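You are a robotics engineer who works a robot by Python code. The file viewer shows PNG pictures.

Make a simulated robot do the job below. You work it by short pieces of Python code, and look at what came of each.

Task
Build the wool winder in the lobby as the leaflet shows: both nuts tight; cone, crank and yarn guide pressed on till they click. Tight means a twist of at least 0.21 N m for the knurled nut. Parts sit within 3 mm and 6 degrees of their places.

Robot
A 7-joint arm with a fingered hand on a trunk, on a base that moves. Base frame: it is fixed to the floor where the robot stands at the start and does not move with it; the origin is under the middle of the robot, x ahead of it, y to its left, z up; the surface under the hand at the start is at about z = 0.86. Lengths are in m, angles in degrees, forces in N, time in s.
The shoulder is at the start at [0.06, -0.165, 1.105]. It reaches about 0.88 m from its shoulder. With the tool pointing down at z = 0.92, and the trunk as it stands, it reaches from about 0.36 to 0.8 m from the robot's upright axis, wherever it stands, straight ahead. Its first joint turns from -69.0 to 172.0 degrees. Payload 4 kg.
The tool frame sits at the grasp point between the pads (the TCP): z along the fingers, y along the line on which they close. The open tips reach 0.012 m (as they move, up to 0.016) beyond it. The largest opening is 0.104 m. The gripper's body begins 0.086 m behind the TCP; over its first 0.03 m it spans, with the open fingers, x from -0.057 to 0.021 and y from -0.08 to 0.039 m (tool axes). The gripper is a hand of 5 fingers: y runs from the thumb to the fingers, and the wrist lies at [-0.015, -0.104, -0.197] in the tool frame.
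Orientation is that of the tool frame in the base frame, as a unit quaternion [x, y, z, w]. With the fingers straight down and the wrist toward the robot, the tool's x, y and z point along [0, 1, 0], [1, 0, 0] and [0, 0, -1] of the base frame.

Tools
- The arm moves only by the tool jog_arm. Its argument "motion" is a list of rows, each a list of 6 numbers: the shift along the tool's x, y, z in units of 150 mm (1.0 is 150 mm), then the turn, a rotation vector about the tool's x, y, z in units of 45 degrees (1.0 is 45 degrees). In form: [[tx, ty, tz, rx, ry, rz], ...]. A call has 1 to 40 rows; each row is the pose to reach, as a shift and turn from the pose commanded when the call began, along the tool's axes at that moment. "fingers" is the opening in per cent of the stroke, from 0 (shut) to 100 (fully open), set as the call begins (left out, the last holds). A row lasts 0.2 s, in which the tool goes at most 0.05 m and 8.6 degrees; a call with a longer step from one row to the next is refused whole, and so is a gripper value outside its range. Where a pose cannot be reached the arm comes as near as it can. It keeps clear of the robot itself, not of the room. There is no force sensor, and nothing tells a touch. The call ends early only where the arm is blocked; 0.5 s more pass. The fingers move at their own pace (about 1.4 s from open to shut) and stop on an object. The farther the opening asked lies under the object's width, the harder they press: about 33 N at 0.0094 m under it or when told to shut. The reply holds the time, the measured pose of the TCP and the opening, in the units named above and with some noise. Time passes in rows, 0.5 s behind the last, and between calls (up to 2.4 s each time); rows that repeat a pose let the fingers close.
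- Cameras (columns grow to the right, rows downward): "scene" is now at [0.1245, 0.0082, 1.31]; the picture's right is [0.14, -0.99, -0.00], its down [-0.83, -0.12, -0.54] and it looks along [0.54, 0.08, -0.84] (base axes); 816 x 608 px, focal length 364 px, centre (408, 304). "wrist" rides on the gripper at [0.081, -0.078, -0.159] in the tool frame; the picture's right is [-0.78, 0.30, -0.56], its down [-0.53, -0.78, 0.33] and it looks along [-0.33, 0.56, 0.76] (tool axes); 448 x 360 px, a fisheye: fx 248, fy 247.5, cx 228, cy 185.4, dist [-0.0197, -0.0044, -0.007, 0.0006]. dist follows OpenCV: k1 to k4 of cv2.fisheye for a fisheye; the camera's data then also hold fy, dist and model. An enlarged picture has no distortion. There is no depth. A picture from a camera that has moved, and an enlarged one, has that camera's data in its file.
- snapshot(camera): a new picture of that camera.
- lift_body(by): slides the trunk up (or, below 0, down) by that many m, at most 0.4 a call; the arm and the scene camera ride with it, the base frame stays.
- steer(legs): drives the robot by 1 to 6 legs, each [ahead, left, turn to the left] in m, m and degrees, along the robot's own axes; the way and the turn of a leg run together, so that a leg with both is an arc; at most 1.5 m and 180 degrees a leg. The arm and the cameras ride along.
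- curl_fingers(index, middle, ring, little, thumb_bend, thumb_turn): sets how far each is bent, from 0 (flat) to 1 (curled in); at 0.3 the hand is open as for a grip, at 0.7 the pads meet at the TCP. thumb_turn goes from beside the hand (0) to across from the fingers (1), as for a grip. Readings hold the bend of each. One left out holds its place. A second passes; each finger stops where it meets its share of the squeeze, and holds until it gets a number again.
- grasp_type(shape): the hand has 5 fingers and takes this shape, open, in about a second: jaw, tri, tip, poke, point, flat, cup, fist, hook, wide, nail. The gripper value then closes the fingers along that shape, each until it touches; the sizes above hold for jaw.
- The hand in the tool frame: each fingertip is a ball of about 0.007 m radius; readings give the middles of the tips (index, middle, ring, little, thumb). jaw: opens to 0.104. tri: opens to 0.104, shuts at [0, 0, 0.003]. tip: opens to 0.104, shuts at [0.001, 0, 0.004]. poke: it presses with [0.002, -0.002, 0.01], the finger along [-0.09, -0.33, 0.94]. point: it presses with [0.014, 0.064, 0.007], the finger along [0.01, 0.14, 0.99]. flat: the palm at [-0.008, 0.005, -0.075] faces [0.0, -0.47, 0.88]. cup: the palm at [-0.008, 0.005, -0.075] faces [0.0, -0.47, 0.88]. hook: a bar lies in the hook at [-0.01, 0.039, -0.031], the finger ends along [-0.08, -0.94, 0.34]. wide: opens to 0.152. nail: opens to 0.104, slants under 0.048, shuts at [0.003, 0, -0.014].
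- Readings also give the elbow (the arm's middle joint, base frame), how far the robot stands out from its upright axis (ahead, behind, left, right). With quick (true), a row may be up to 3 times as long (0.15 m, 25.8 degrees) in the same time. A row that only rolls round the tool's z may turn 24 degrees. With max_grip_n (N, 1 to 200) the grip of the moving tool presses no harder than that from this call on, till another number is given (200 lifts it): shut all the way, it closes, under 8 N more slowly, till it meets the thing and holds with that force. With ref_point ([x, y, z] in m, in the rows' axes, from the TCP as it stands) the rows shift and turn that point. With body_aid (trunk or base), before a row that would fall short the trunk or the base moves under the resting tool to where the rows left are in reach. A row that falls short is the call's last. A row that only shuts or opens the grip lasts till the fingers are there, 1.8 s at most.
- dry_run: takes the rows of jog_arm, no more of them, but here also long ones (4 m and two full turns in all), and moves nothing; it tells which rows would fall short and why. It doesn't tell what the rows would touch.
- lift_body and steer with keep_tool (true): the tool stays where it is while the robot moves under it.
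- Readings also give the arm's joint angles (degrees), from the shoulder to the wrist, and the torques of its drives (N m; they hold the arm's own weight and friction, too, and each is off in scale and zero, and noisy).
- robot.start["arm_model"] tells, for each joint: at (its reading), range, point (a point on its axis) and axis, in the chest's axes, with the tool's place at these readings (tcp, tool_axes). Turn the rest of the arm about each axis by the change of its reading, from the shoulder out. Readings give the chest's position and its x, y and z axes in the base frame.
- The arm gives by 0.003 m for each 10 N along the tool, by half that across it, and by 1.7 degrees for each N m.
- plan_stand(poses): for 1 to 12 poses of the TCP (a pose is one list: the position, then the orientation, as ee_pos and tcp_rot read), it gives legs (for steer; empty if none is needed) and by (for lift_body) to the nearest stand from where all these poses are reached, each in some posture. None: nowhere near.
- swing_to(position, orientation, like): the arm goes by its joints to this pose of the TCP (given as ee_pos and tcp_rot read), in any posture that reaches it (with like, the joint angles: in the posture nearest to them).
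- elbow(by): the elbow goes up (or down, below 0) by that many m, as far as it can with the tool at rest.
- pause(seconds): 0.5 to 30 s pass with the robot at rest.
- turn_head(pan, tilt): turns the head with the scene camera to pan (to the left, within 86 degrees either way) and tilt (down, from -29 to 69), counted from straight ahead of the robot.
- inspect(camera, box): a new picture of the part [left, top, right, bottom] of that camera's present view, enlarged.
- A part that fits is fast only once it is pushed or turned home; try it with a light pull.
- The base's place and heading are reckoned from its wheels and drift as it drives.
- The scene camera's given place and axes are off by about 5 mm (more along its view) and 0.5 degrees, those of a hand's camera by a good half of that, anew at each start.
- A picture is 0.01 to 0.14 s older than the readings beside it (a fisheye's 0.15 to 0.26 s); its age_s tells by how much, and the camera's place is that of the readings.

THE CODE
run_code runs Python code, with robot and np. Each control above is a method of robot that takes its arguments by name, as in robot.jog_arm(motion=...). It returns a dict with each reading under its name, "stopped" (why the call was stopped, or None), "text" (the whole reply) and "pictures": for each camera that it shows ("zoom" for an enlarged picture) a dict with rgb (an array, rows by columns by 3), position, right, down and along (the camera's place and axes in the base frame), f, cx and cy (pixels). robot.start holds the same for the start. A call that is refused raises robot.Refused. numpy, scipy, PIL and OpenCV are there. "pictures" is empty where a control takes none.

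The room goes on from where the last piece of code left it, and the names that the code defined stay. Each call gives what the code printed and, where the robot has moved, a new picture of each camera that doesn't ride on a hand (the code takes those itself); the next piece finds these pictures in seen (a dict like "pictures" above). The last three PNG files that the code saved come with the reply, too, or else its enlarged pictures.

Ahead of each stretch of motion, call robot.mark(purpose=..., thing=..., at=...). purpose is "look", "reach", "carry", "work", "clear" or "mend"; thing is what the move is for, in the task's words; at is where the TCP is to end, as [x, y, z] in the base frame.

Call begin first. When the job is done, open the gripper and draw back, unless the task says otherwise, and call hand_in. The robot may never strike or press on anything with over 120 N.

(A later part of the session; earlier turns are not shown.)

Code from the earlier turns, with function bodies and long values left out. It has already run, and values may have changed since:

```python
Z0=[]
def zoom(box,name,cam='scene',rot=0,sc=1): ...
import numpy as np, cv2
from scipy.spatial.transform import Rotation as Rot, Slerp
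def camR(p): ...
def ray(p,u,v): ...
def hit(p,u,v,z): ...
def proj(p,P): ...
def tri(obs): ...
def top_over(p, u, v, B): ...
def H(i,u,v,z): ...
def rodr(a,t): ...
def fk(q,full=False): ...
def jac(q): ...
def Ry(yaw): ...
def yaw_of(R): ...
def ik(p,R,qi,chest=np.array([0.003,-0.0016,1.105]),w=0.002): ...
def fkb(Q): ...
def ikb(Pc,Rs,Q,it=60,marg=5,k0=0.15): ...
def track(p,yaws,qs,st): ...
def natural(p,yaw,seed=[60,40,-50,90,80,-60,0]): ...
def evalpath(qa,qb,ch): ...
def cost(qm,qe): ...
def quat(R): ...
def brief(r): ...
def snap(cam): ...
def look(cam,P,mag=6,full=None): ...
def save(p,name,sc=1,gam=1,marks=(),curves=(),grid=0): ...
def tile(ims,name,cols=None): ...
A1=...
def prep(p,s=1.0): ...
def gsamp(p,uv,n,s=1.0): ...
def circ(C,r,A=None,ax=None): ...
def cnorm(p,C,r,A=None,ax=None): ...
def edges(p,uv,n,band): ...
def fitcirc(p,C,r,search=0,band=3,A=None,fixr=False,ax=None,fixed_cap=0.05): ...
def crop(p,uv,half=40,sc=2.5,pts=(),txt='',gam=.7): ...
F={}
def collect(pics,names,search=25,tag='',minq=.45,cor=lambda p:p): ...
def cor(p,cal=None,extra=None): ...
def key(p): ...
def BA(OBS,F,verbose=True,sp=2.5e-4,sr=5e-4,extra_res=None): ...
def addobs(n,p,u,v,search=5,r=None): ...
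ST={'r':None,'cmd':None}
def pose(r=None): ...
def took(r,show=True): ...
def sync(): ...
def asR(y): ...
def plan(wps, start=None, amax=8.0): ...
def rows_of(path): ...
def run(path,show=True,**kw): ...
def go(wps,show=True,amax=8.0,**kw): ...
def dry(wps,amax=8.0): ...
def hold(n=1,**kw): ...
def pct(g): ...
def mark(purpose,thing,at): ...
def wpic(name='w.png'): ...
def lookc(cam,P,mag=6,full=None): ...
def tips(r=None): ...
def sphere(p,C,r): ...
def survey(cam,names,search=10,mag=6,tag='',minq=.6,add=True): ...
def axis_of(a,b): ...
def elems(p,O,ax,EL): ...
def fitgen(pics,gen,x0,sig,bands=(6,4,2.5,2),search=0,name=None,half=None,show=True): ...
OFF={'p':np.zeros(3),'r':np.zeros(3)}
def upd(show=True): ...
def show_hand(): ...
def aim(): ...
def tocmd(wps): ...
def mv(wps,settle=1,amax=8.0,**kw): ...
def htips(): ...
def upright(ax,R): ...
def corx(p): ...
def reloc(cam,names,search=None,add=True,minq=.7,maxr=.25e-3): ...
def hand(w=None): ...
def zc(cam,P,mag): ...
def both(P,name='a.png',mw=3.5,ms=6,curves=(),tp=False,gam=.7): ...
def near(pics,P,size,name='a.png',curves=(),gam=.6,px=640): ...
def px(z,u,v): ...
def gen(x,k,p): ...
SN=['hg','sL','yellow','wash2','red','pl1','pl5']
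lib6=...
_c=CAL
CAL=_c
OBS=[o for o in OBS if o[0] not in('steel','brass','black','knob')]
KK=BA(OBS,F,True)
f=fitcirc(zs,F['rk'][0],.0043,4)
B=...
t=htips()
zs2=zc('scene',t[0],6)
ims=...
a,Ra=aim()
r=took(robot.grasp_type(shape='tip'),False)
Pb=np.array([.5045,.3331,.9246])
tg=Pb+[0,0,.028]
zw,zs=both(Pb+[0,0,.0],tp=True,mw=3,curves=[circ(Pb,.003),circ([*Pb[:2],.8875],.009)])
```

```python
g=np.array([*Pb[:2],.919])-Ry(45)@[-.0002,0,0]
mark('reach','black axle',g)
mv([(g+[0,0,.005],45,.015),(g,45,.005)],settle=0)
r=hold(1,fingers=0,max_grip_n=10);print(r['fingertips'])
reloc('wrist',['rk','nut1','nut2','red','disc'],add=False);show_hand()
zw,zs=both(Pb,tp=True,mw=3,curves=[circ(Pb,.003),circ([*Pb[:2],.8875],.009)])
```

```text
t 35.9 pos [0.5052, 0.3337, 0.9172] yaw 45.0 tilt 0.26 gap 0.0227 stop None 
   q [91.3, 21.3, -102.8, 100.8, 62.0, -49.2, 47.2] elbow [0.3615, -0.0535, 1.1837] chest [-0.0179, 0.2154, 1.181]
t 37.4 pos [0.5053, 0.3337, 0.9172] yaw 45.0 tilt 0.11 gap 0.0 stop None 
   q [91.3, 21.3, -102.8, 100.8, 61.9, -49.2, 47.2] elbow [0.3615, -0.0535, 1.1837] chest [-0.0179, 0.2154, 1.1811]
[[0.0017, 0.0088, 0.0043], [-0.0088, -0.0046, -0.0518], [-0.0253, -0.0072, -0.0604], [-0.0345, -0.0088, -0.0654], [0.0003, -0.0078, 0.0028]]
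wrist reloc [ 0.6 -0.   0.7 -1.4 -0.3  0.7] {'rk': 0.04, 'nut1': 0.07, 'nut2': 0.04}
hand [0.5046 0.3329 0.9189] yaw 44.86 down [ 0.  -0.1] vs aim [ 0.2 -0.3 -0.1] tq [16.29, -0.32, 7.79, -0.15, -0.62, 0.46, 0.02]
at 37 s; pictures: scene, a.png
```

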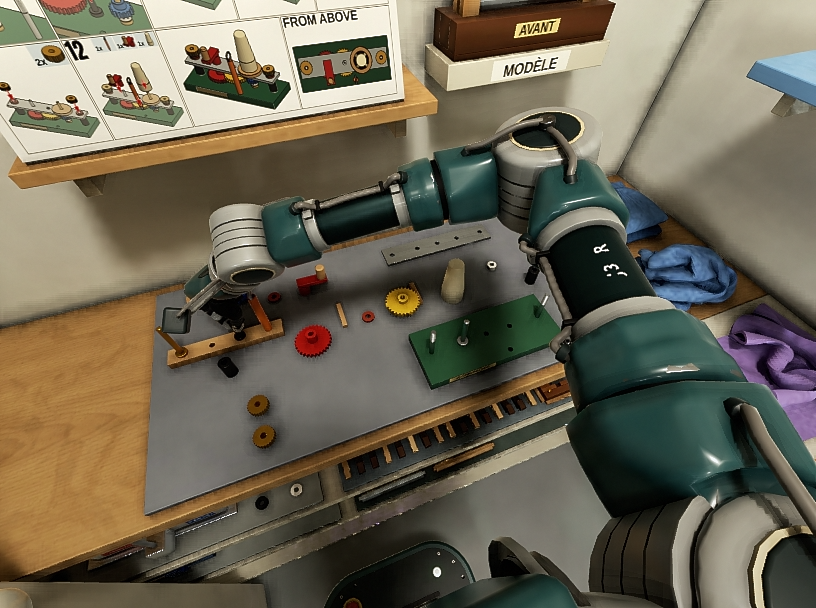

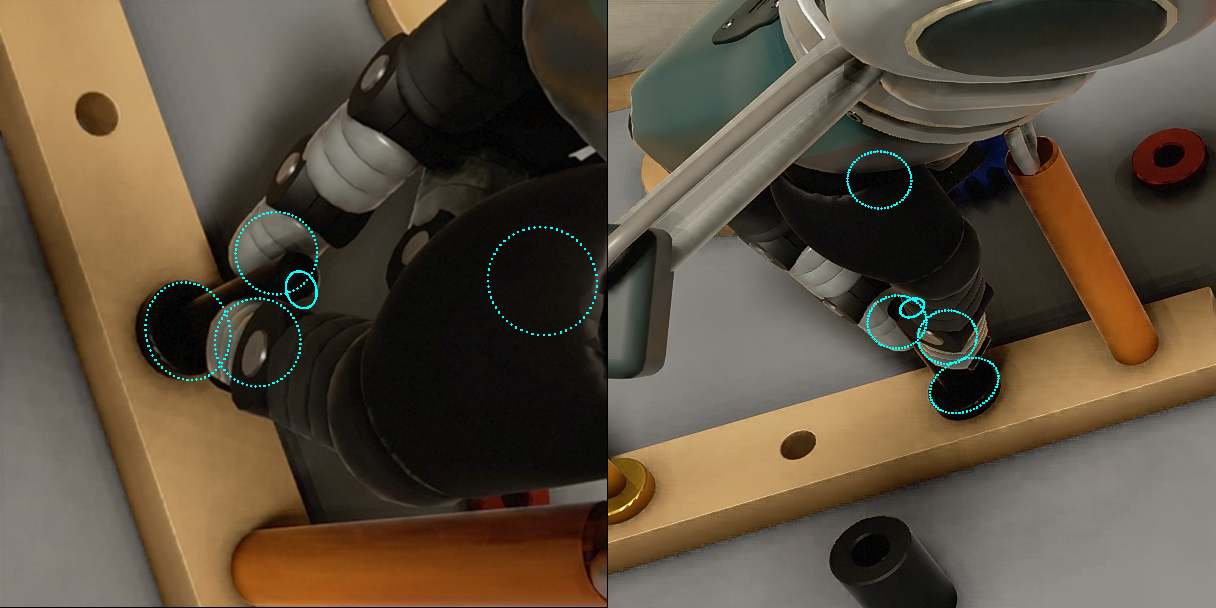

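```python
near([zw,zs],np.array([*Pb[:2],.908]),.06,'b.png',gam=.45)
a,Ra=aim()
mark('carry','black axle',a+[0,0,.025])
r=mv([(a+[0,0,.006],Ra,.005),(a+[-.002,0.002,.028],Ra,.01)],settle=1);print(r['fingertips'])
reloc('wrist',['rk','nut1','nut2','red','disc'],add=False);p_,R_=show_hand()
zw,zs=both(p_+[0,0,-.015],None,mw=3.5)
near([zw,zs],p_+[0,0,-.015],.07,'a.png',gam=.45);
```

```text
t 38.8 pos [0.5035, 0.3354, 0.9455] yaw 45.0 tilt 0.16 gap 0.0 stop None 
   q [93.7, 21.5, -100.9, 101.8, 65.2, -51.4, 46.2] elbow [0.3652, -0.0554, 1.1982] chest [-0.0179, 0.2154, 1.1811]
[[0.0004, 0.0082, 0.0056], [-0.0087, -0.0015, -0.0587], [-0.0251, -0.0054, -0.0662], [-0.0371, -0.0058, -0.0714], [0.0001, -0.0094, 0.0032]]
wrist reloc [-0.7 -1.2  1.4  2.1  1.4  0.2] {'rk': 0.21, 'nut1': 0.12, 'nut2': 0.06, 'disc': 0.1}
hand [0.5027 0.3353 0.9472] yaw 44.93 down [ 0.13 -0.06] vs aim [0.3 0.1 0.2] tq [16.01, 0.29, 8.31, -0.24, -0.69, 0.39, 0.11]
at 39 s; pictures: scene, b.png, a.png
```

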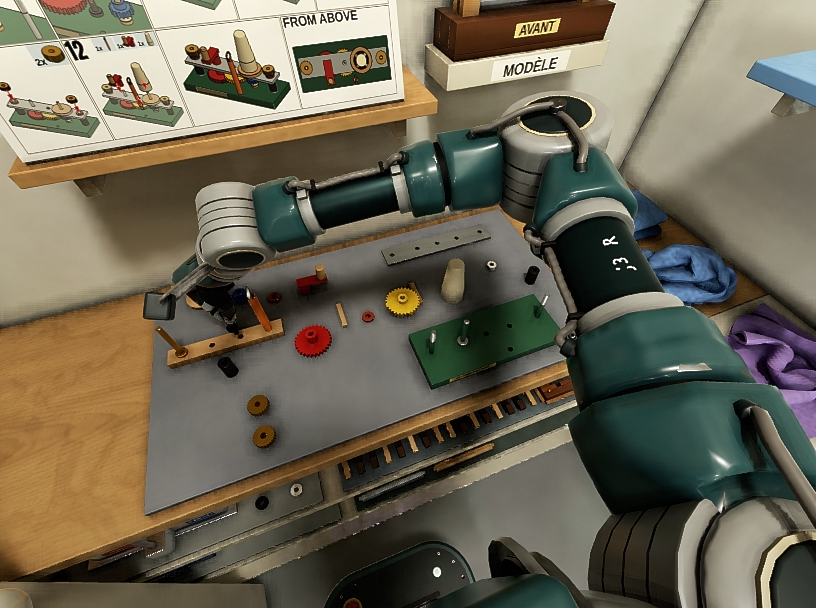

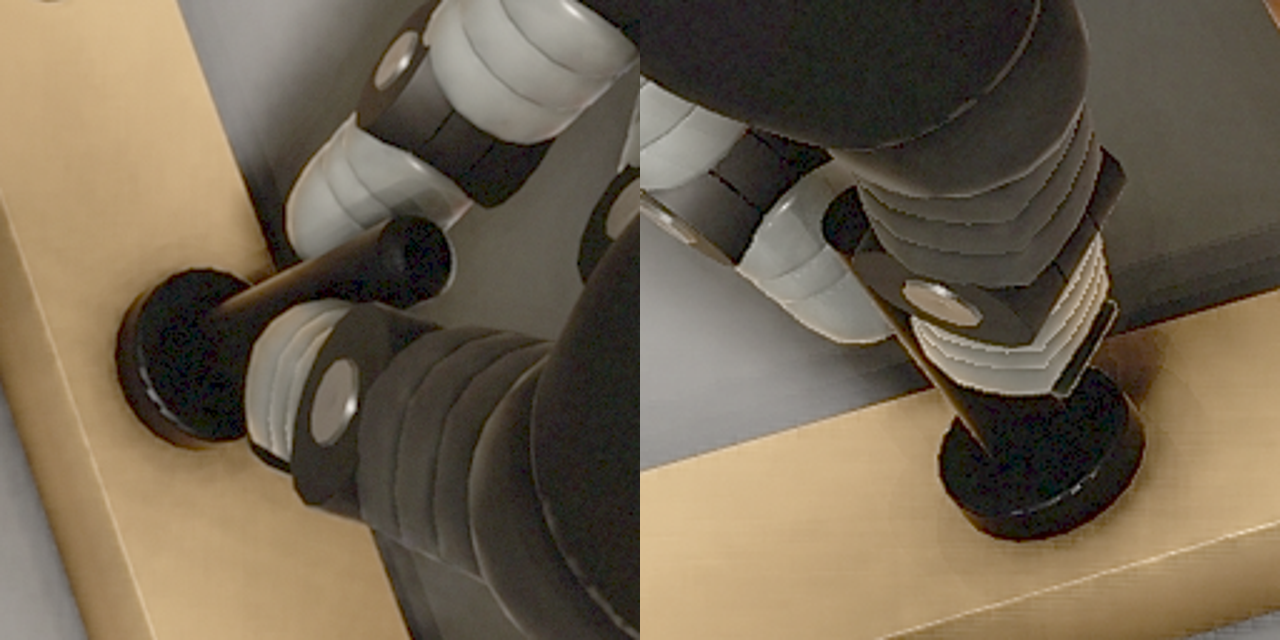

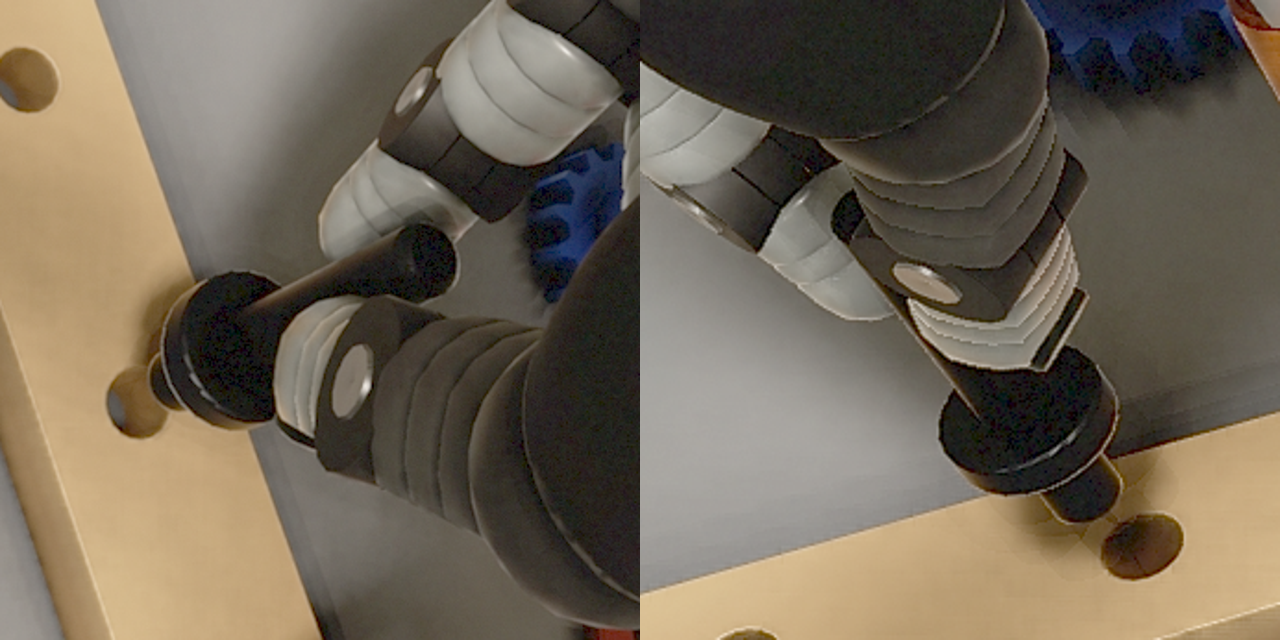

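```python
a,Ra=aim();h2=F['h2'][0].copy()
tg=h2+[0,0,.048+.008]
mark('carry','black axle',tg)
mv([(a+[-.012,.005,.055],45,.03,.025),([.43,.27,1.015],45,.045,.05),(tg+[0,0.0,.07],45,.045,.03),(tg+[0,0,.005],45,.025),(tg,45,.005)],settle=2)
print(ST['r']['fingertips'])
WN=['h2','h3','hg','sL','yellow','wash2','red'];SN=['h3','hg','sL','yellow','wash2','red','pl1','pl5']
reloc('wrist',WN);reloc('scene',SN,add=False);p_,R_=upd()
Cc=p_+R_@[0,0,.0315]
zw,zs=both(Cc,None,mw=4)
def gen(x,k,p):
    O=x[:3];a=axis_of(x[3],x[4])
    EL=[('c',.009,-.0038,0,80),('c',.004,x[5],0,60),('c',.0088,0,-115,30),('c',.0088,0,115,25)]
    if k==0: EL+=[('l',.004,.008,.02,(-1,)),('c',.003,x[6],180,80),('c',.004,x[6]-.001,-100,25)]
    else: EL+=[('l',.004,.008,.016),('c',.003,x[6],180,80),('l',.004,x[6]-.005,x[6]-.001)]
    return elems(p,O,a,EL)
near([zw,zs],Cc,.07,'b.png',gam=.45)
x,_=fitgen([zw,zs],gen,[*Cc,0,0,-.0165,.037],[.002,.002,.001,.05,.05,.0005,.001],bands=(4,3,2,2),search=14,name='a.png')
ax=axis_of(x[3],x[4]);tip=x[:3]+ax*x[5];print('tip-hole',(tip-h2)*1e3,'lean deg',x[3:5]*57.3)
```

```text
t 42.3 pos [0.3707, -0.0489, 0.9401] yaw 45.0 tilt 0.26 gap 0.0 stop None 
   q [94.1, 94.6, -102.9, 128.0, 93.2, -47.4, -15.1] elbow [0.0323, -0.2882, 1.1835] chest [-0.0186, 0.2113, 1.1837]
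[[0.0008, 0.0089, 0.005], [-0.0087, -0.0015, -0.0587], [-0.0247, -0.0046, -0.0648], [-0.0371, -0.0058, -0.0714], [0.0009, -0.0083, 0.0037]]
wrist reloc [-0.6 -0.5  0.3 -1.3 -0.5 -1.6] {'h3': 0.05, 'hg': 0.05, 'sL': 0.04, 'yellow': 0.01, 'wash2': 0.03, 'red': 0.02}
scene reloc [ 0.1 -0.1  0.  -0.1 -0.1  0.1] {'h3': 0.05, 'hg': 0.03, 'sL': 0.02, 'yellow': 0.05, 'wash2': 0.03, 'red': 0.01, 'pl1': 0.04, 'pl5': 0.03}
hand [ 0.37   -0.0492  0.9436] yaw 44.92 down [-0.03 -0.2 ] off [-1.2 -0.8  3.1] [-0.17 -0.02 -0.03]
fit [ 0.3706 -0.048   0.9109 -0.0234  0.0021 -0.0167  0.0386] sd [0.09 0.04 0.16 3.66 1.93 0.2  0.23] q [np.float64(0.54), np.float64(0.48)]
tip-hole [1.0914 1.1072 7.474 ] lean deg [-1.3397  0.1183]
at 42 s; pictures: scene, b.png, a.png
```

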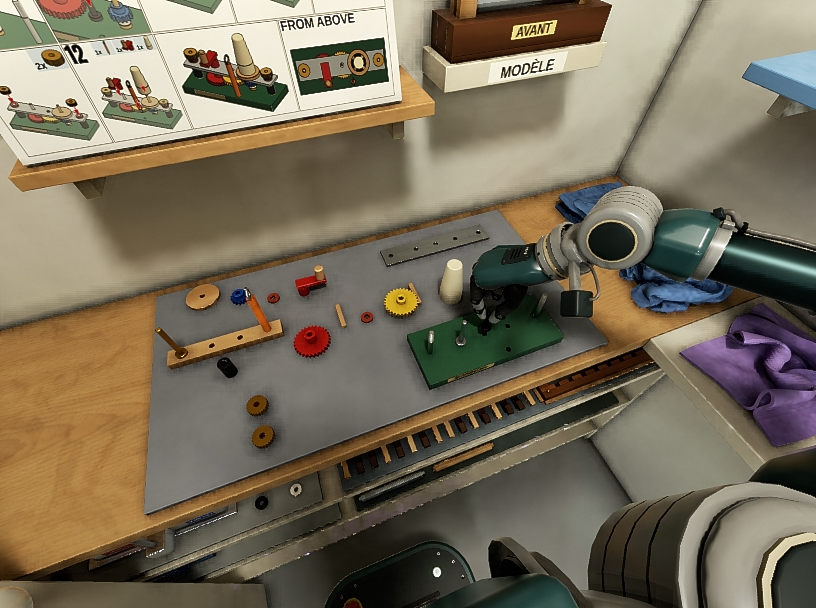

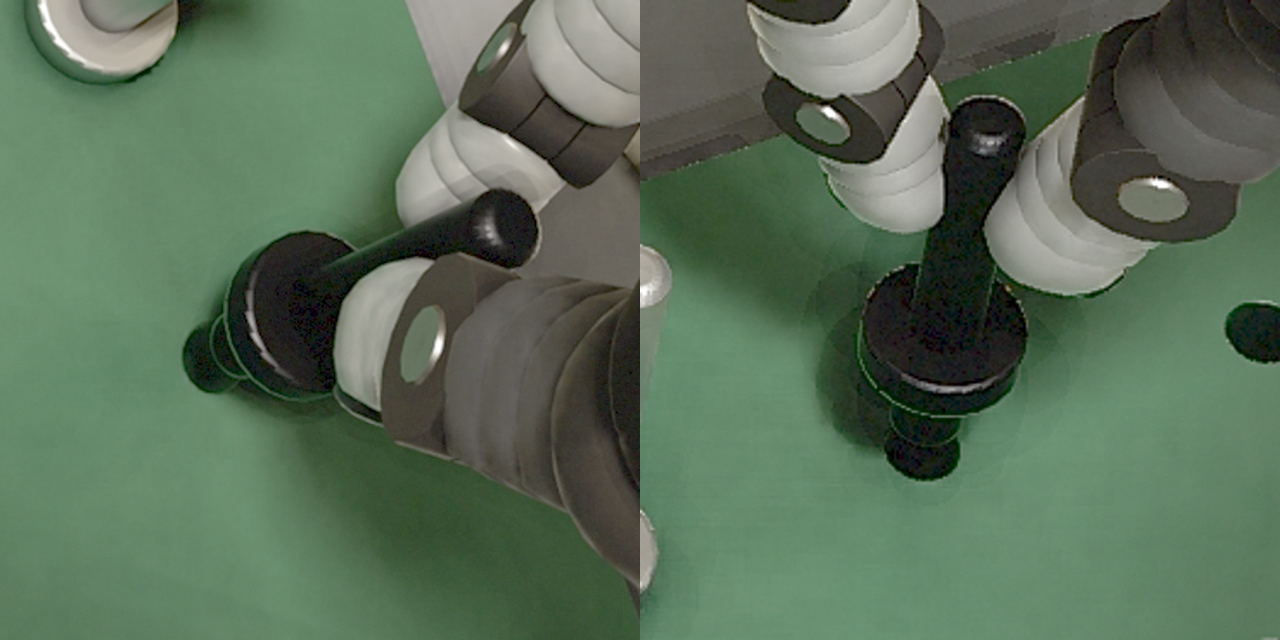

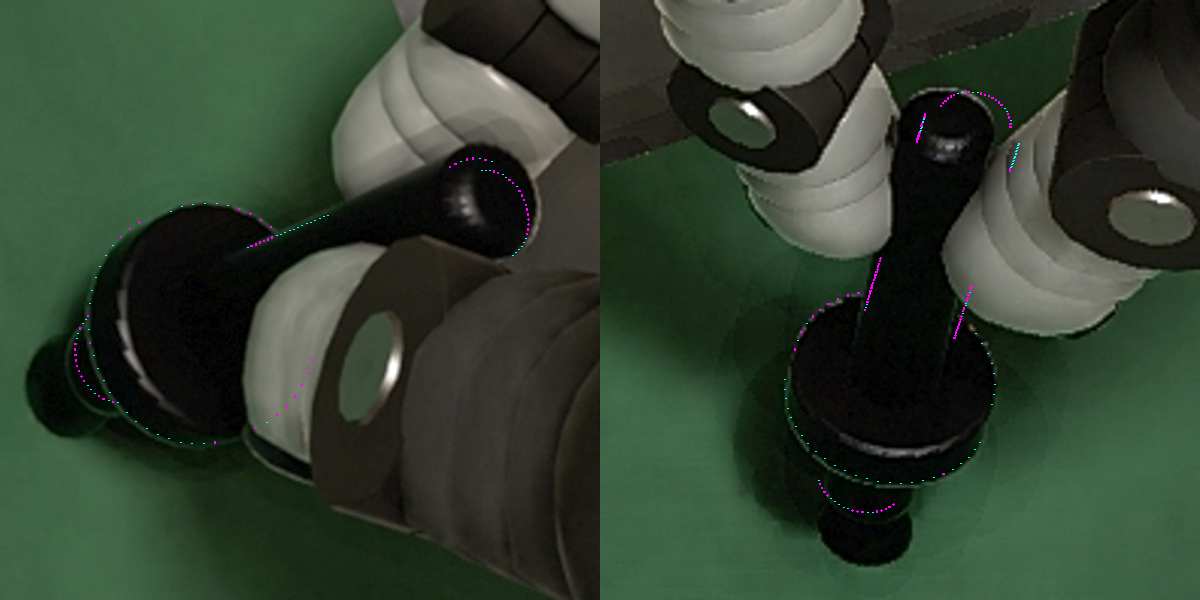

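```python
def pick2(zw,zs,a,b):
    X,e=tri([px(zw,*a),px(zs,*b)]);print('pt',X,(e*1e3).round(2));return X
near([zw,zs],Cc,.07,None)
T=pick2(zw,zs,(507,226),(988,121));C_=pick2(zw,zs,(312,306),(943,327))
ax=(T-C_)/np.linalg.norm(T-C_)
x,_=fitgen([zw,zs],gen,[*C_,ax[0],ax[1],-.0165,.037],[.002,.002,.001,.05,.05,.0005,.001],bands=(4,3,2,2),name='a.png')
ax=axis_of(x[3],x[4]);tip=x[:3]+ax*x[5];print('tip-hole',(tip-h2)*1e3,'lean deg',x[3:5]*57.3, R_.T@(x[:3]-p_))
```

```text
pt [ 0.3718 -0.0468  0.9475] [0.07 0.07]
pt [ 0.3703 -0.0475  0.9113] [0.13 0.13]
fit [ 0.3706 -0.048   0.9109  0.0352  0.0296 -0.0165  0.0373] sd [0.08 0.04 0.14 3.95 1.93 0.15 0.21] q [np.float64(0.69), np.float64(0.59)]
tip-hole [0.1449 0.6616 7.5618] lean deg [2.0143 1.6954] [0.0005 0.0014 0.0328]
at 42 s; pictures: a.png
```

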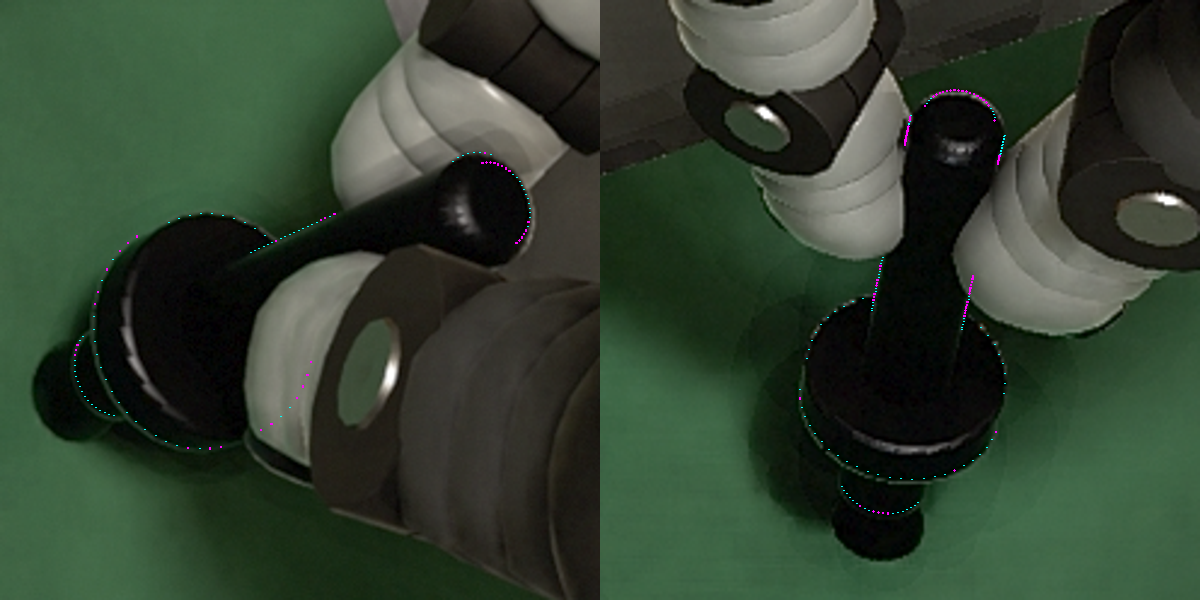

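```python
ct=R_.T@(x[:3]-p_);at=R_.T@ax;Rn=upright(ax,R_)
pz=lambda z:np.array([h2[0],h2[1],z])-Rn@ct
mark('carry','black axle',pz(h2[2]+.004))
mv([(pz(h2[2]+.0195),Rn,.003),(pz(h2[2]+.0145),Rn,.002),(pz(h2[2]+.0032),Rn,.004)],amax=1.5,settle=1)
reloc('wrist',WN,add=False);reloc('scene',SN,add=False);p_,R_=show_hand();print(ST['r']['fingertips'],(p_+R_@ct-h2)*1e3)
zw,zs=both(h2+[0,0,.02],None,mw=4)
near([zw,zs],h2+[0,0,.02],.07,'a.png',[circ(h2+[0,0,.004],.009),circ(h2+[0,0,.0413],.003)],gam=.45);
```

```text
t 44.3 pos [0.369, -0.0507, 0.9196] yaw 44.9 tilt 2.62 gap 0.0 stop None 
   q [91.3, 96.0, -105.5, 127.6, 92.7, -40.6, -18.6] elbow [0.0246, -0.2876, 1.1789] chest [-0.0191, 0.2114, 1.1838]
wrist reloc [-0.6  0.4 -0.2 -0.8 -1.  -0.8] {'h3': 0.05, 'hg': 0.1, 'sL': 0.05, 'yellow': 0.05, 'wash2': 0.06, 'red': 0.08}
scene reloc [ 0.  -0.1  0.  -0.1 -0.   0. ] {'hg': 0.03, 'sL': 0.01, 'yellow': 0.03, 'wash2': 0.05, 'red': 0.04, 'pl1': 0.01, 'pl5': 0.01}
hand [ 0.368  -0.0508  0.9227] yaw 44.88 down [2.04 1.58] vs aim [-0.2  0.5  0.1] tq [3.37, -1.09, 5.42, 0.84, 0.01, 0.28, -0.03]
[[0.0006, 0.0087, 0.0054], [-0.0087, -0.0015, -0.0587], [-0.0247, -0.0046, -0.0648], [-0.0371, -0.0058, -0.0714], [-0.0003, -0.009, 0.0034]] [-0.1219  0.5965  3.3093]
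at 44 s; pictures: scene, a.png
```

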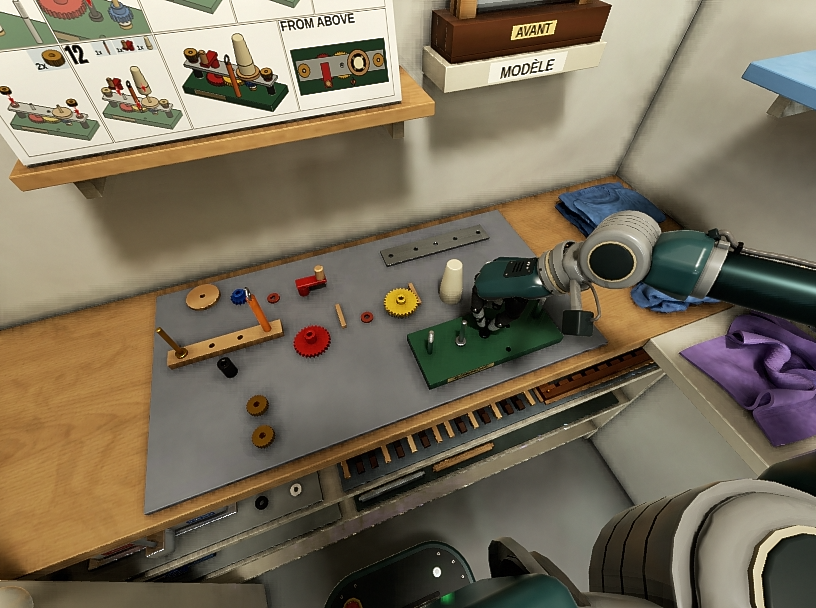

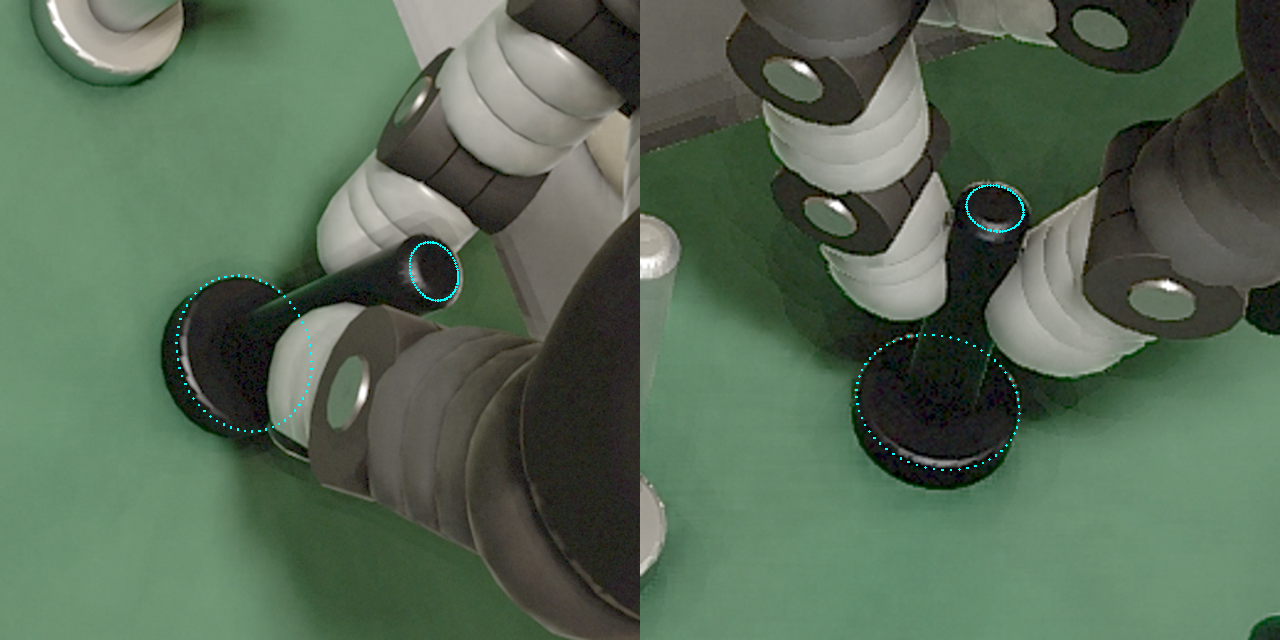

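```python
a,Ra=aim()
mark('clear','black axle',a+[0,0,.04])
hold(1,fingers=pct(.026),show=False)
Pr=np.array([.5033,.4224,.955]);GT=np.array([.0004,.0022,0])
g=np.array([*Pr[:2],.933])-Ry(45)@GT
mark('reach','brass axle',g)
OFF['p']=np.array([-1.2,-.7,2.3])*1e-3
mv([(a+[0,0,.06],Ra,.03,.025),([.42,.2,1.01],45,.05,.06),([.47,.41,1.01],45,.045,.03),(g+[0,0,.045],45,.025,.01),(g+[0,0,.033],45,.008)],settle=2)
tile(reloc('wrist',['rk','nut1','nut2','slvL','wash1','red','disc','blue'])+reloc('scene',SN+['nut1'],add=False),'c.png',8)
upd()
zw,zs=both(Pr+[0,0,-.02],tp=True,mw=3,curves=[circ(Pr,.003),circ([*Pr[:2],.8875],.009),circ(h2+[0,0,.004],.009)])
```

```text
t 49.8 pos [0.5029, 0.4194, 0.9629] yaw 45.1 tilt 0.32 gap 0.0261 stop None 
   q [94.6, 8.0, -99.0, 91.4, 67.2, -53.8, 48.7] elbow [0.3774, 0.0249, 1.2072] chest [-0.0175, 0.2161, 1.1828]
wrist reloc [-0.5  1.  -0.8 -2.2  0.3 -3.9] {'rk': 0.44, 'slvL': 0.12, 'wash1': 0.08, 'blue': 0.24}
scene reloc [ 0.  -0.  -0.1 -0.1  0.1  0. ] {'h3': 0.04, 'hg': 0.03, 'sL': 0.03, 'yellow': 0.02, 'wash2': 0.06, 'red': 0.06, 'pl1': 0.03, 'nut1': 0.02}
hand [0.5014 0.4204 0.9663] yaw 45.12 down [0.01 0.05] off [-1.8 -0.8  2.6] [-0.11 -0.03  0.1 ]
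at 50 s; pictures: scene, c.png, a.png
```

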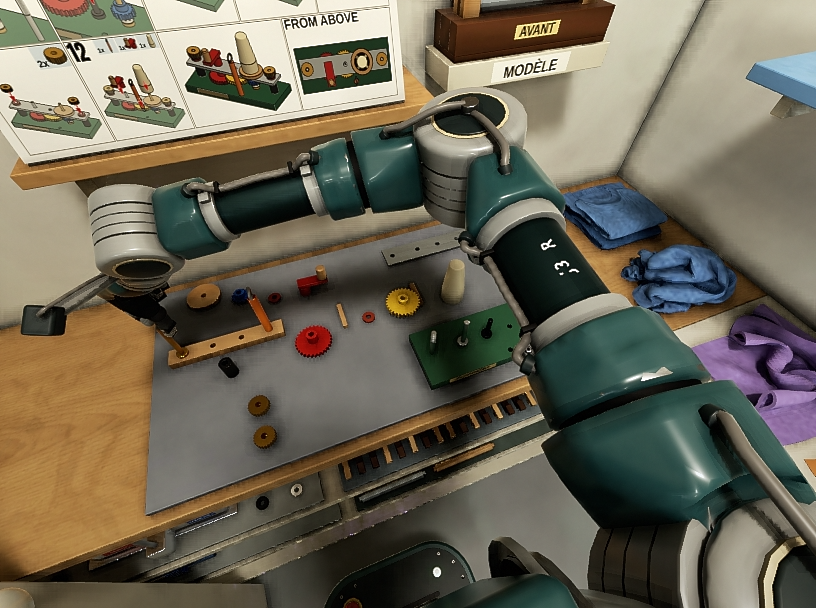

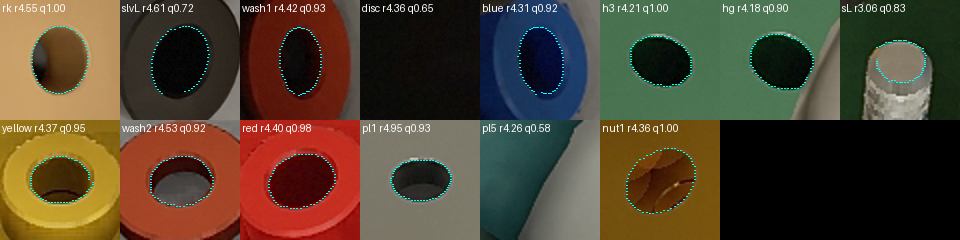

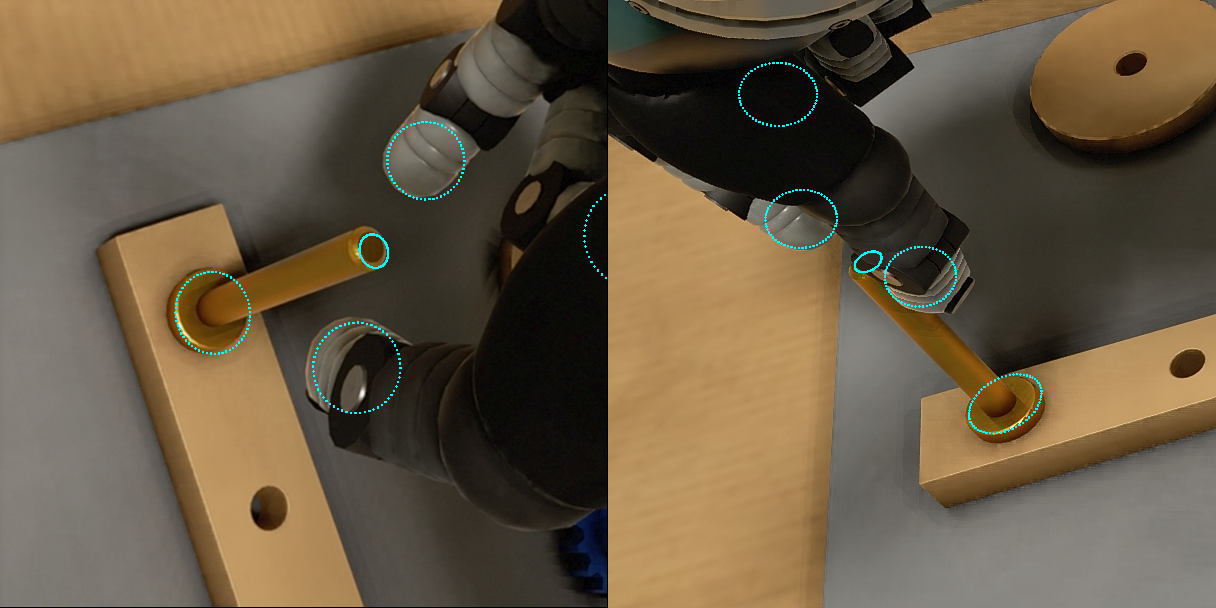

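```python
g=np.array([.5030,.4229,.933])-Ry(45)@GT
mark('reach','brass axle',g)
mv([(g+[0,0,.005],45,.015),(g,45,.005)],settle=0,show=False)
r=hold(1,fingers=0,max_grip_n=10);print(r['fingertips'])
ft=np.array(r['fingertips']);assert ft[0,1]-ft[4,1]>.014
a,Ra=aim();h3=F['h3'][0].copy()
tg=h3+[0,0,.063+.008]-Ry(45)@GT
mark('carry','brass axle',tg)
mv([(a+[0,0,.006],45,.005),(a+[0,0,.022],45,.01),(a+[-.02,0,.08],45,.03,.025),([.42,.27,1.03],45,.045,.05),(tg+[0,0.0,.07],45,.045,.03),(tg+[0,0,.005],45,.025),(tg,45,.005)],settle=2)
print(ST['r']['fingertips'])
WN=['h3','hg','sL','yellow','wash2','red','white','slvR'];SN=['hg','sL','yellow','wash2','red','pl1','pl3','nut1']
reloc('wrist',WN);reloc('scene',SN,add=False);p_,R_=upd()
Cc=p_+R_@(GT+[0,0,.0465])
zw,zs=both(Cc+[0,0,.02],None,mw=3)
near([zw,zs],Cc+[0,0,.022],.09,'b.png',gam=.55);
```

```text
t 52.5 pos [0.5023, 0.422, 0.9306] yaw 45.1 tilt 0.32 gap 0.0054 stop None 
   q [91.1, 7.4, -101.3, 90.6, 62.6, -51.5, 50.6] elbow [0.3803, 0.0282, 1.1941] chest [-0.0175, 0.2164, 1.1879]
[[0.0008, 0.0087, 0.0037], [-0.008, -0.0041, -0.0531], [-0.0253, -0.0067, -0.0604], [-0.0361, -0.0078, -0.0648], [-0.0004, -0.009, 0.0025]]
t 57.3 pos [0.3714, -0.0944, 0.953] yaw 45.1 tilt 0.32 gap 0.0054 stop None 
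   q [95.6, 98.7, -101.4, 122.5, 102.1, -51.5, -27.0] elbow [0.011, -0.2877, 1.1814] chest [-0.02, 0.2121, 1.1865]
[[0.0008, 0.0087, 0.0037], [-0.0088, -0.0016, -0.0587], [-0.0263, -0.005, -0.0655], [-0.0368, -0.0059, -0.0715], [-0.0004, -0.009, 0.0025]]
wrist reloc [-0.5 -0.6  0.2 -0.7 -0.6 -1. ] {'hg': 0.02, 'sL': 0.03, 'yellow': 0.11, 'wash2': 0.14, 'red': 0.05, 'slvR': 0.02}
scene reloc [ 0.  -0.  -0.  -0.1 -0.1 -0. ] {'hg': 0.03, 'sL': 0.01, 'yellow': 0.02, 'wash2': 0.04, 'red': 0.02, 'pl1': 0.01, 'pl3': 0.02, 'nut1': 0.03}
hand [ 0.3707 -0.0949  0.9563] yaw 45.00 down [-0.03  0.17] off [-0.7 -0.7  1.1] [ 0.05 -0.    0.1 ]
at 57 s; pictures: scene, b.png
```

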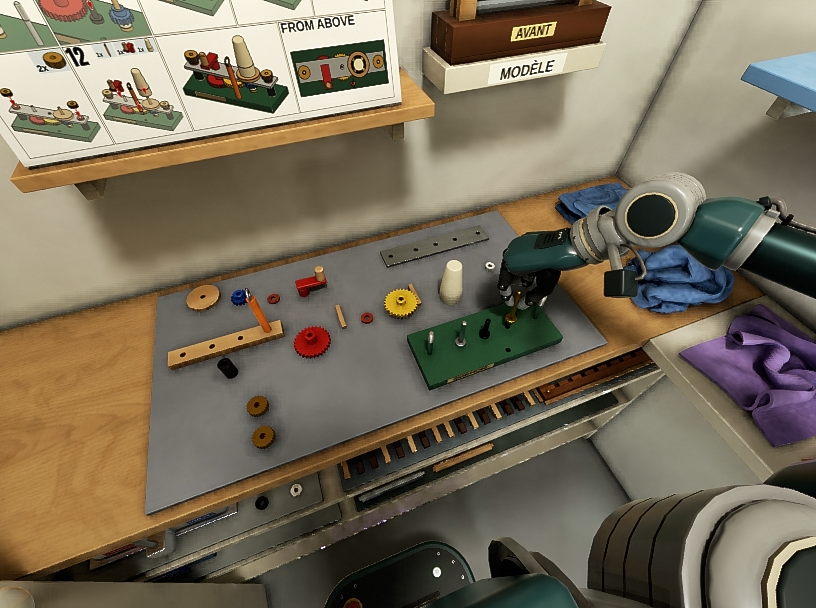

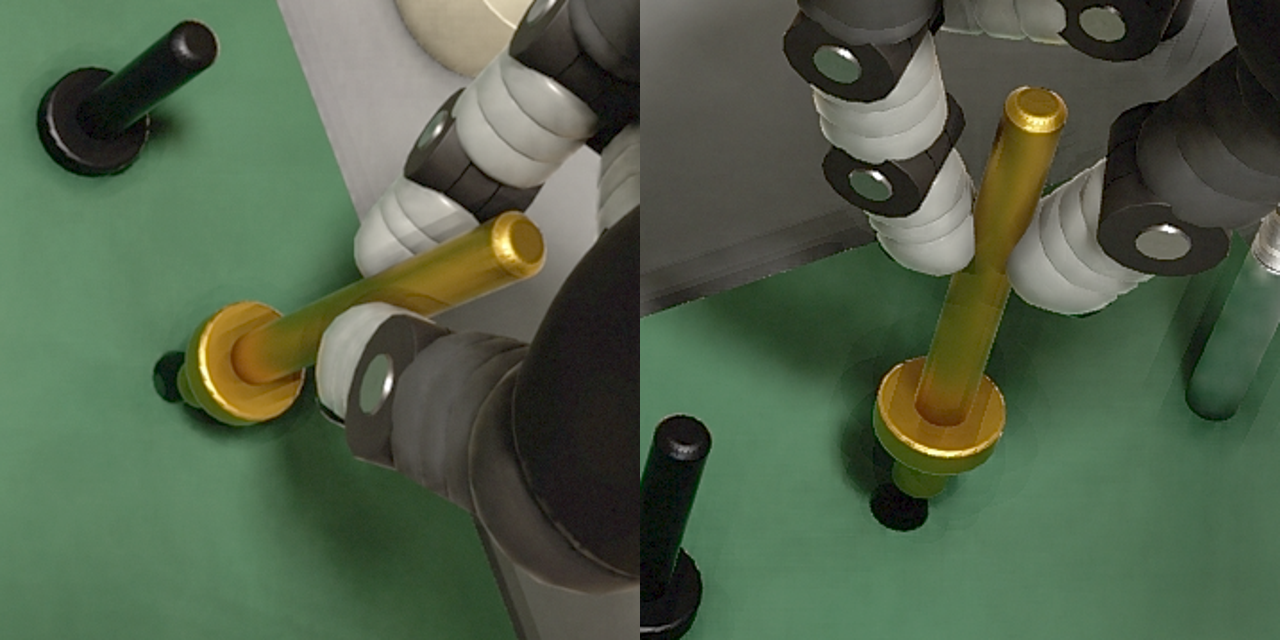

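```python
T=pick2(zw,zs,(524,241),(1037,103));C_=pick2(zw,zs,(253,361),(941,407))
ax=(T-C_)/np.linalg.norm(T-C_)
def gen(x,k,p):
    O=x[:3];a=axis_of(x[3],x[4])
    EL=[('c',.009,-.0038,0,80),('c',.004,x[5],0,60),('c',.0088,0,-115,30),('c',.0088,0,115,25),('c',.003,x[6],180,80)]
    if k==0: EL+=[('l',.004,.008,.025,(-1,)),('l',.004,.055,.065)]
    else: EL+=[('l',.004,.008,.03),('l',.004,.052,.065)]
    return elems(p,O,a,EL)
x,_=fitgen([zw,zs],gen,[*C_,ax[0],ax[1],-.0165,np.linalg.norm(T-C_)],[.002,.002,.001,.05,.05,.0005,.001],bands=(4,3,2,2),name='a.png')
ax=axis_of(x[3],x[4]);tip=x[:3]+ax*x[5];print('tip-hole',(tip-h3)*1e3,'lean deg',x[3:5]*57.3, R_.T@(x[:3]-p_))
```

```text
pt [ 0.3729 -0.0929  0.9782] [0.1 0.1]
pt [ 0.3719 -0.095   0.9101] [0.02 0.02]
fit [ 0.3717 -0.095   0.9097  0.0159  0.0289 -0.0169  0.0682] sd [0.09 0.06 0.17 2.03 1.19 0.16 0.22] q [np.float64(0.65), np.float64(0.81)]
tip-hole [ 0.6483 -2.2884  6.0908] lean deg [0.9111 1.6583] [-0.001   0.0006  0.0466]
at 57 s; pictures: a.png
```

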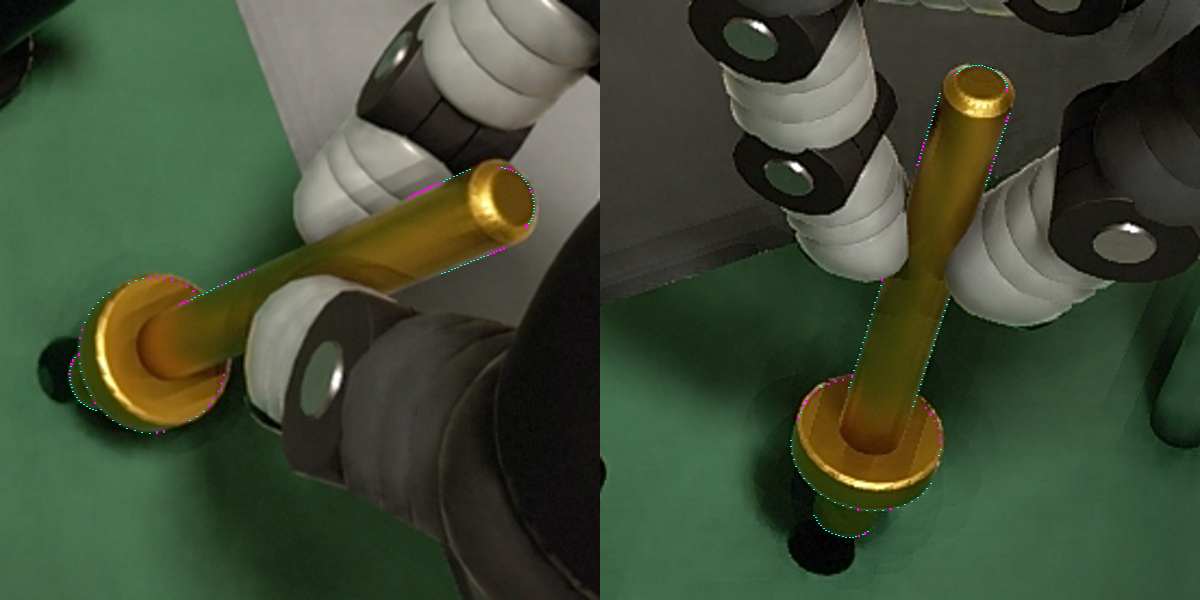

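```python
ct=R_.T@(x[:3]-p_);at=R_.T@ax;Rn=upright(ax,R_)
pz=lambda z:np.array([h3[0],h3[1],z])-Rn@ct
mark('carry','brass axle',pz(h3[2]+.004))
mv([(pz(h3[2]+.0205),Rn,.002),(pz(h3[2]+.0145),Rn,.002),(pz(h3[2]+.0032),Rn,.004)],amax=1.,settle=1)
reloc('wrist',WN,add=False);reloc('scene',SN,add=False);p_,R_=show_hand();print(ST['r']['fingertips'],(p_+R_@ct-h3)*1e3)
zw,zs=both(h3+[0,0,.035],None,mw=3)
near([zw,zs],h3+[0,0,.035],.09,'a.png',[circ(h3+[0,0,.004],.009),circ(h3+[0,0,.072],.003)],gam=.55);
```

```text
t 59.3 pos [0.371, -0.0953, 0.9337] yaw 45.0 tilt 2.07 gap 0.0054 stop None 
   q [93.6, 99.3, -103.8, 122.0, 103.0, -46.5, -30.4] elbow [0.004, -0.2869, 1.1781] chest [-0.0201, 0.2121, 1.1865]
wrist reloc [ 1.5 -1.  -1.2 -3.6  0.1 -1.5] {'hg': 0.08, 'sL': 0.09, 'yellow': 0.05, 'wash2': 0.1, 'red': 0.07, 'slvR': 0.04}
scene reloc [ 0.  -0.  -0.  -0.1  0.  -0. ] {'hg': 0.03, 'sL': 0.01, 'yellow': 0.03, 'wash2': 0.05, 'red': 0.03, 'pl1': 0.02, 'pl3': 0.02, 'nut1': 0.02}
hand [ 0.3692 -0.0948  0.9387] yaw 44.98 down [1.12 1.6 ] vs aim [ 0.1 -0.4  2.2] tq [4.16, -1.5, 7.24, 0.31, 0.02, 0.64, 0.04]
[[0.0008, 0.0087, 0.0037], [-0.0088, -0.0016, -0.0587], [-0.0263, -0.005, -0.0655], [-0.0368, -0.0059, -0.0715], [-0.0004, -0.009, 0.0025]] [ 0.3242 -0.5982  5.4202]
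at 59 s; pictures: scene, a.png
```

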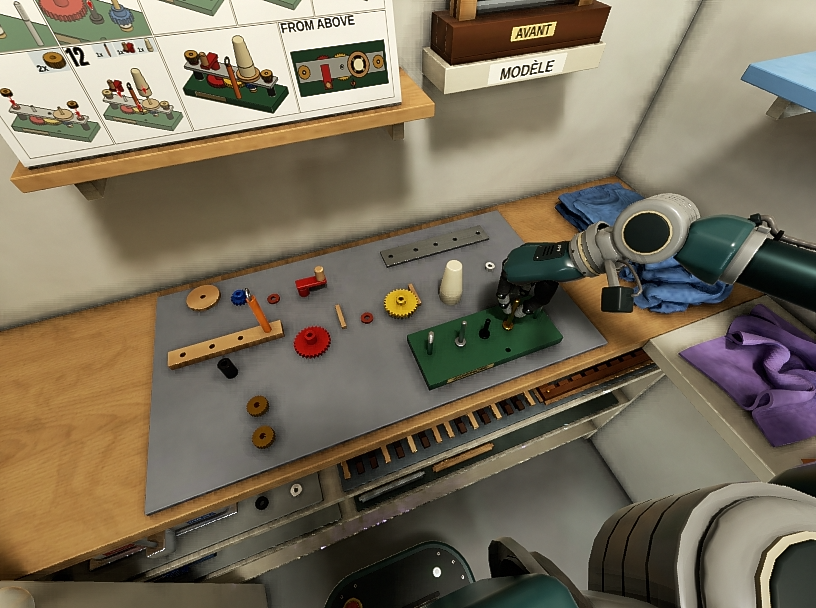

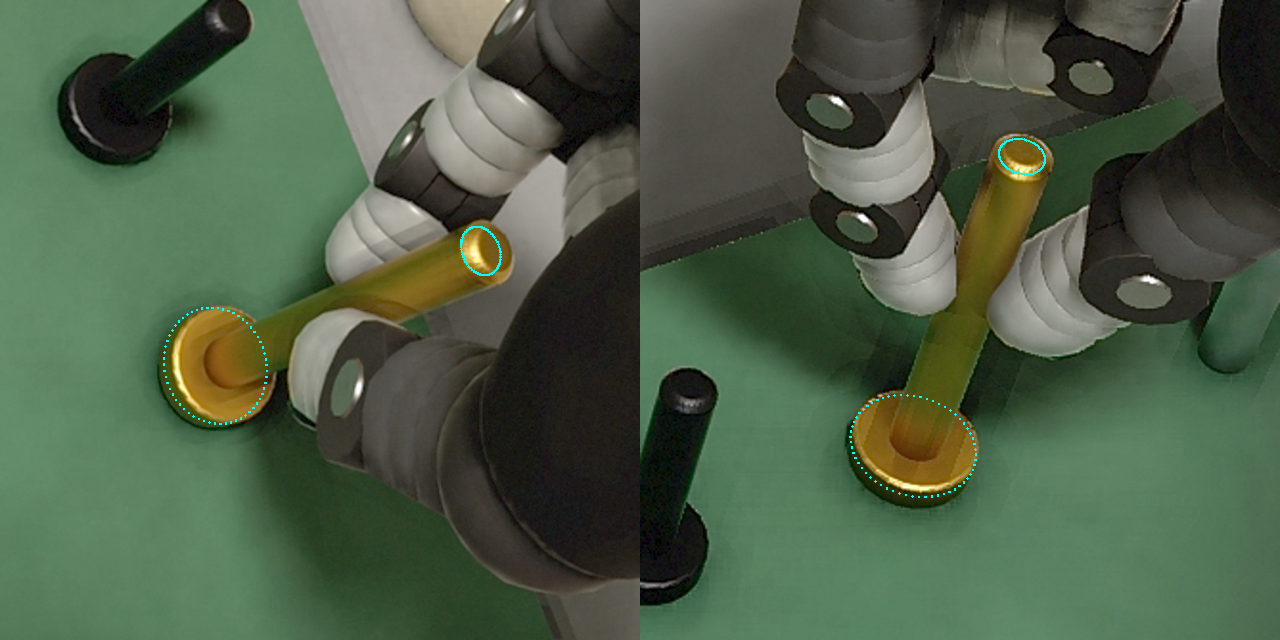

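```python
def bestpic(pics,P):
    b=None
    for p in pics:
        pc=cor(p);uv=proj(pc,P);m=min(uv[0],uv[1],816-uv[0],608-uv[1])
        if b is None or m>b[0]: b=(m,pc)
    return b[1]
ims=[]
def size(n,r0,h0,dz=0,halfn=70):
    C=F[n][0]+[0,0,dz];pics=[bestpic(Z0,C),bestpic(A1,C)]
    if n=='slvL': pics=pics[:1]
    gen=lambda x,k,p:elems(p,C,np.array([0,0,1.]),[('c',x[0],x[2],180,80),('c',x[0],-x[1],0,halfn),('l',x[0],-x[1]*.9,-x[1]*.1)])
    x,im=fitgen(pics,gen,[r0,h0,0],[.002,.003,.0005],bands=(6,5,3,2,2),show=False);ims.append(im[-1].resize((300,300)));print(n,'top %.4f r %.4f h %.4f'%(C[2]+x[2],x[0],x[1]))
size('white',.008,.008);size('wash1',.0105,.004);size('wash2',.0105,.004);size('slvR',.009,.032);size('slvL',.009,.032);size('disc',.029,.007);size('red',.009,.017);size('yellow',.009,.008);size('blue',.009,.008);size('nut1',.016,.011)
tile(ims,'a.png',5)
```

```text
white top 0.8771 r 0.0089 h 0.0078
wash1 top 0.8731 r 0.0111 h 0.0038
wash2 top 0.8730 r 0.0110 h 0.0037
slvR top 0.9006 r 0.0098 h 0.0316
slvL top 0.9010 r 0.0098 h 0.0317
disc top 0.8764 r 0.0287 h 0.0077
red top 0.8941 r 0.0090 h 0.0173
yellow top 0.8940 r 0.0089 h 0.0082
blue top 0.8852 r 0.0088 h 0.0088
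nut1 top 0.8832 r 0.0149 h 0.0122
at 59 s; pictures: a.png
```

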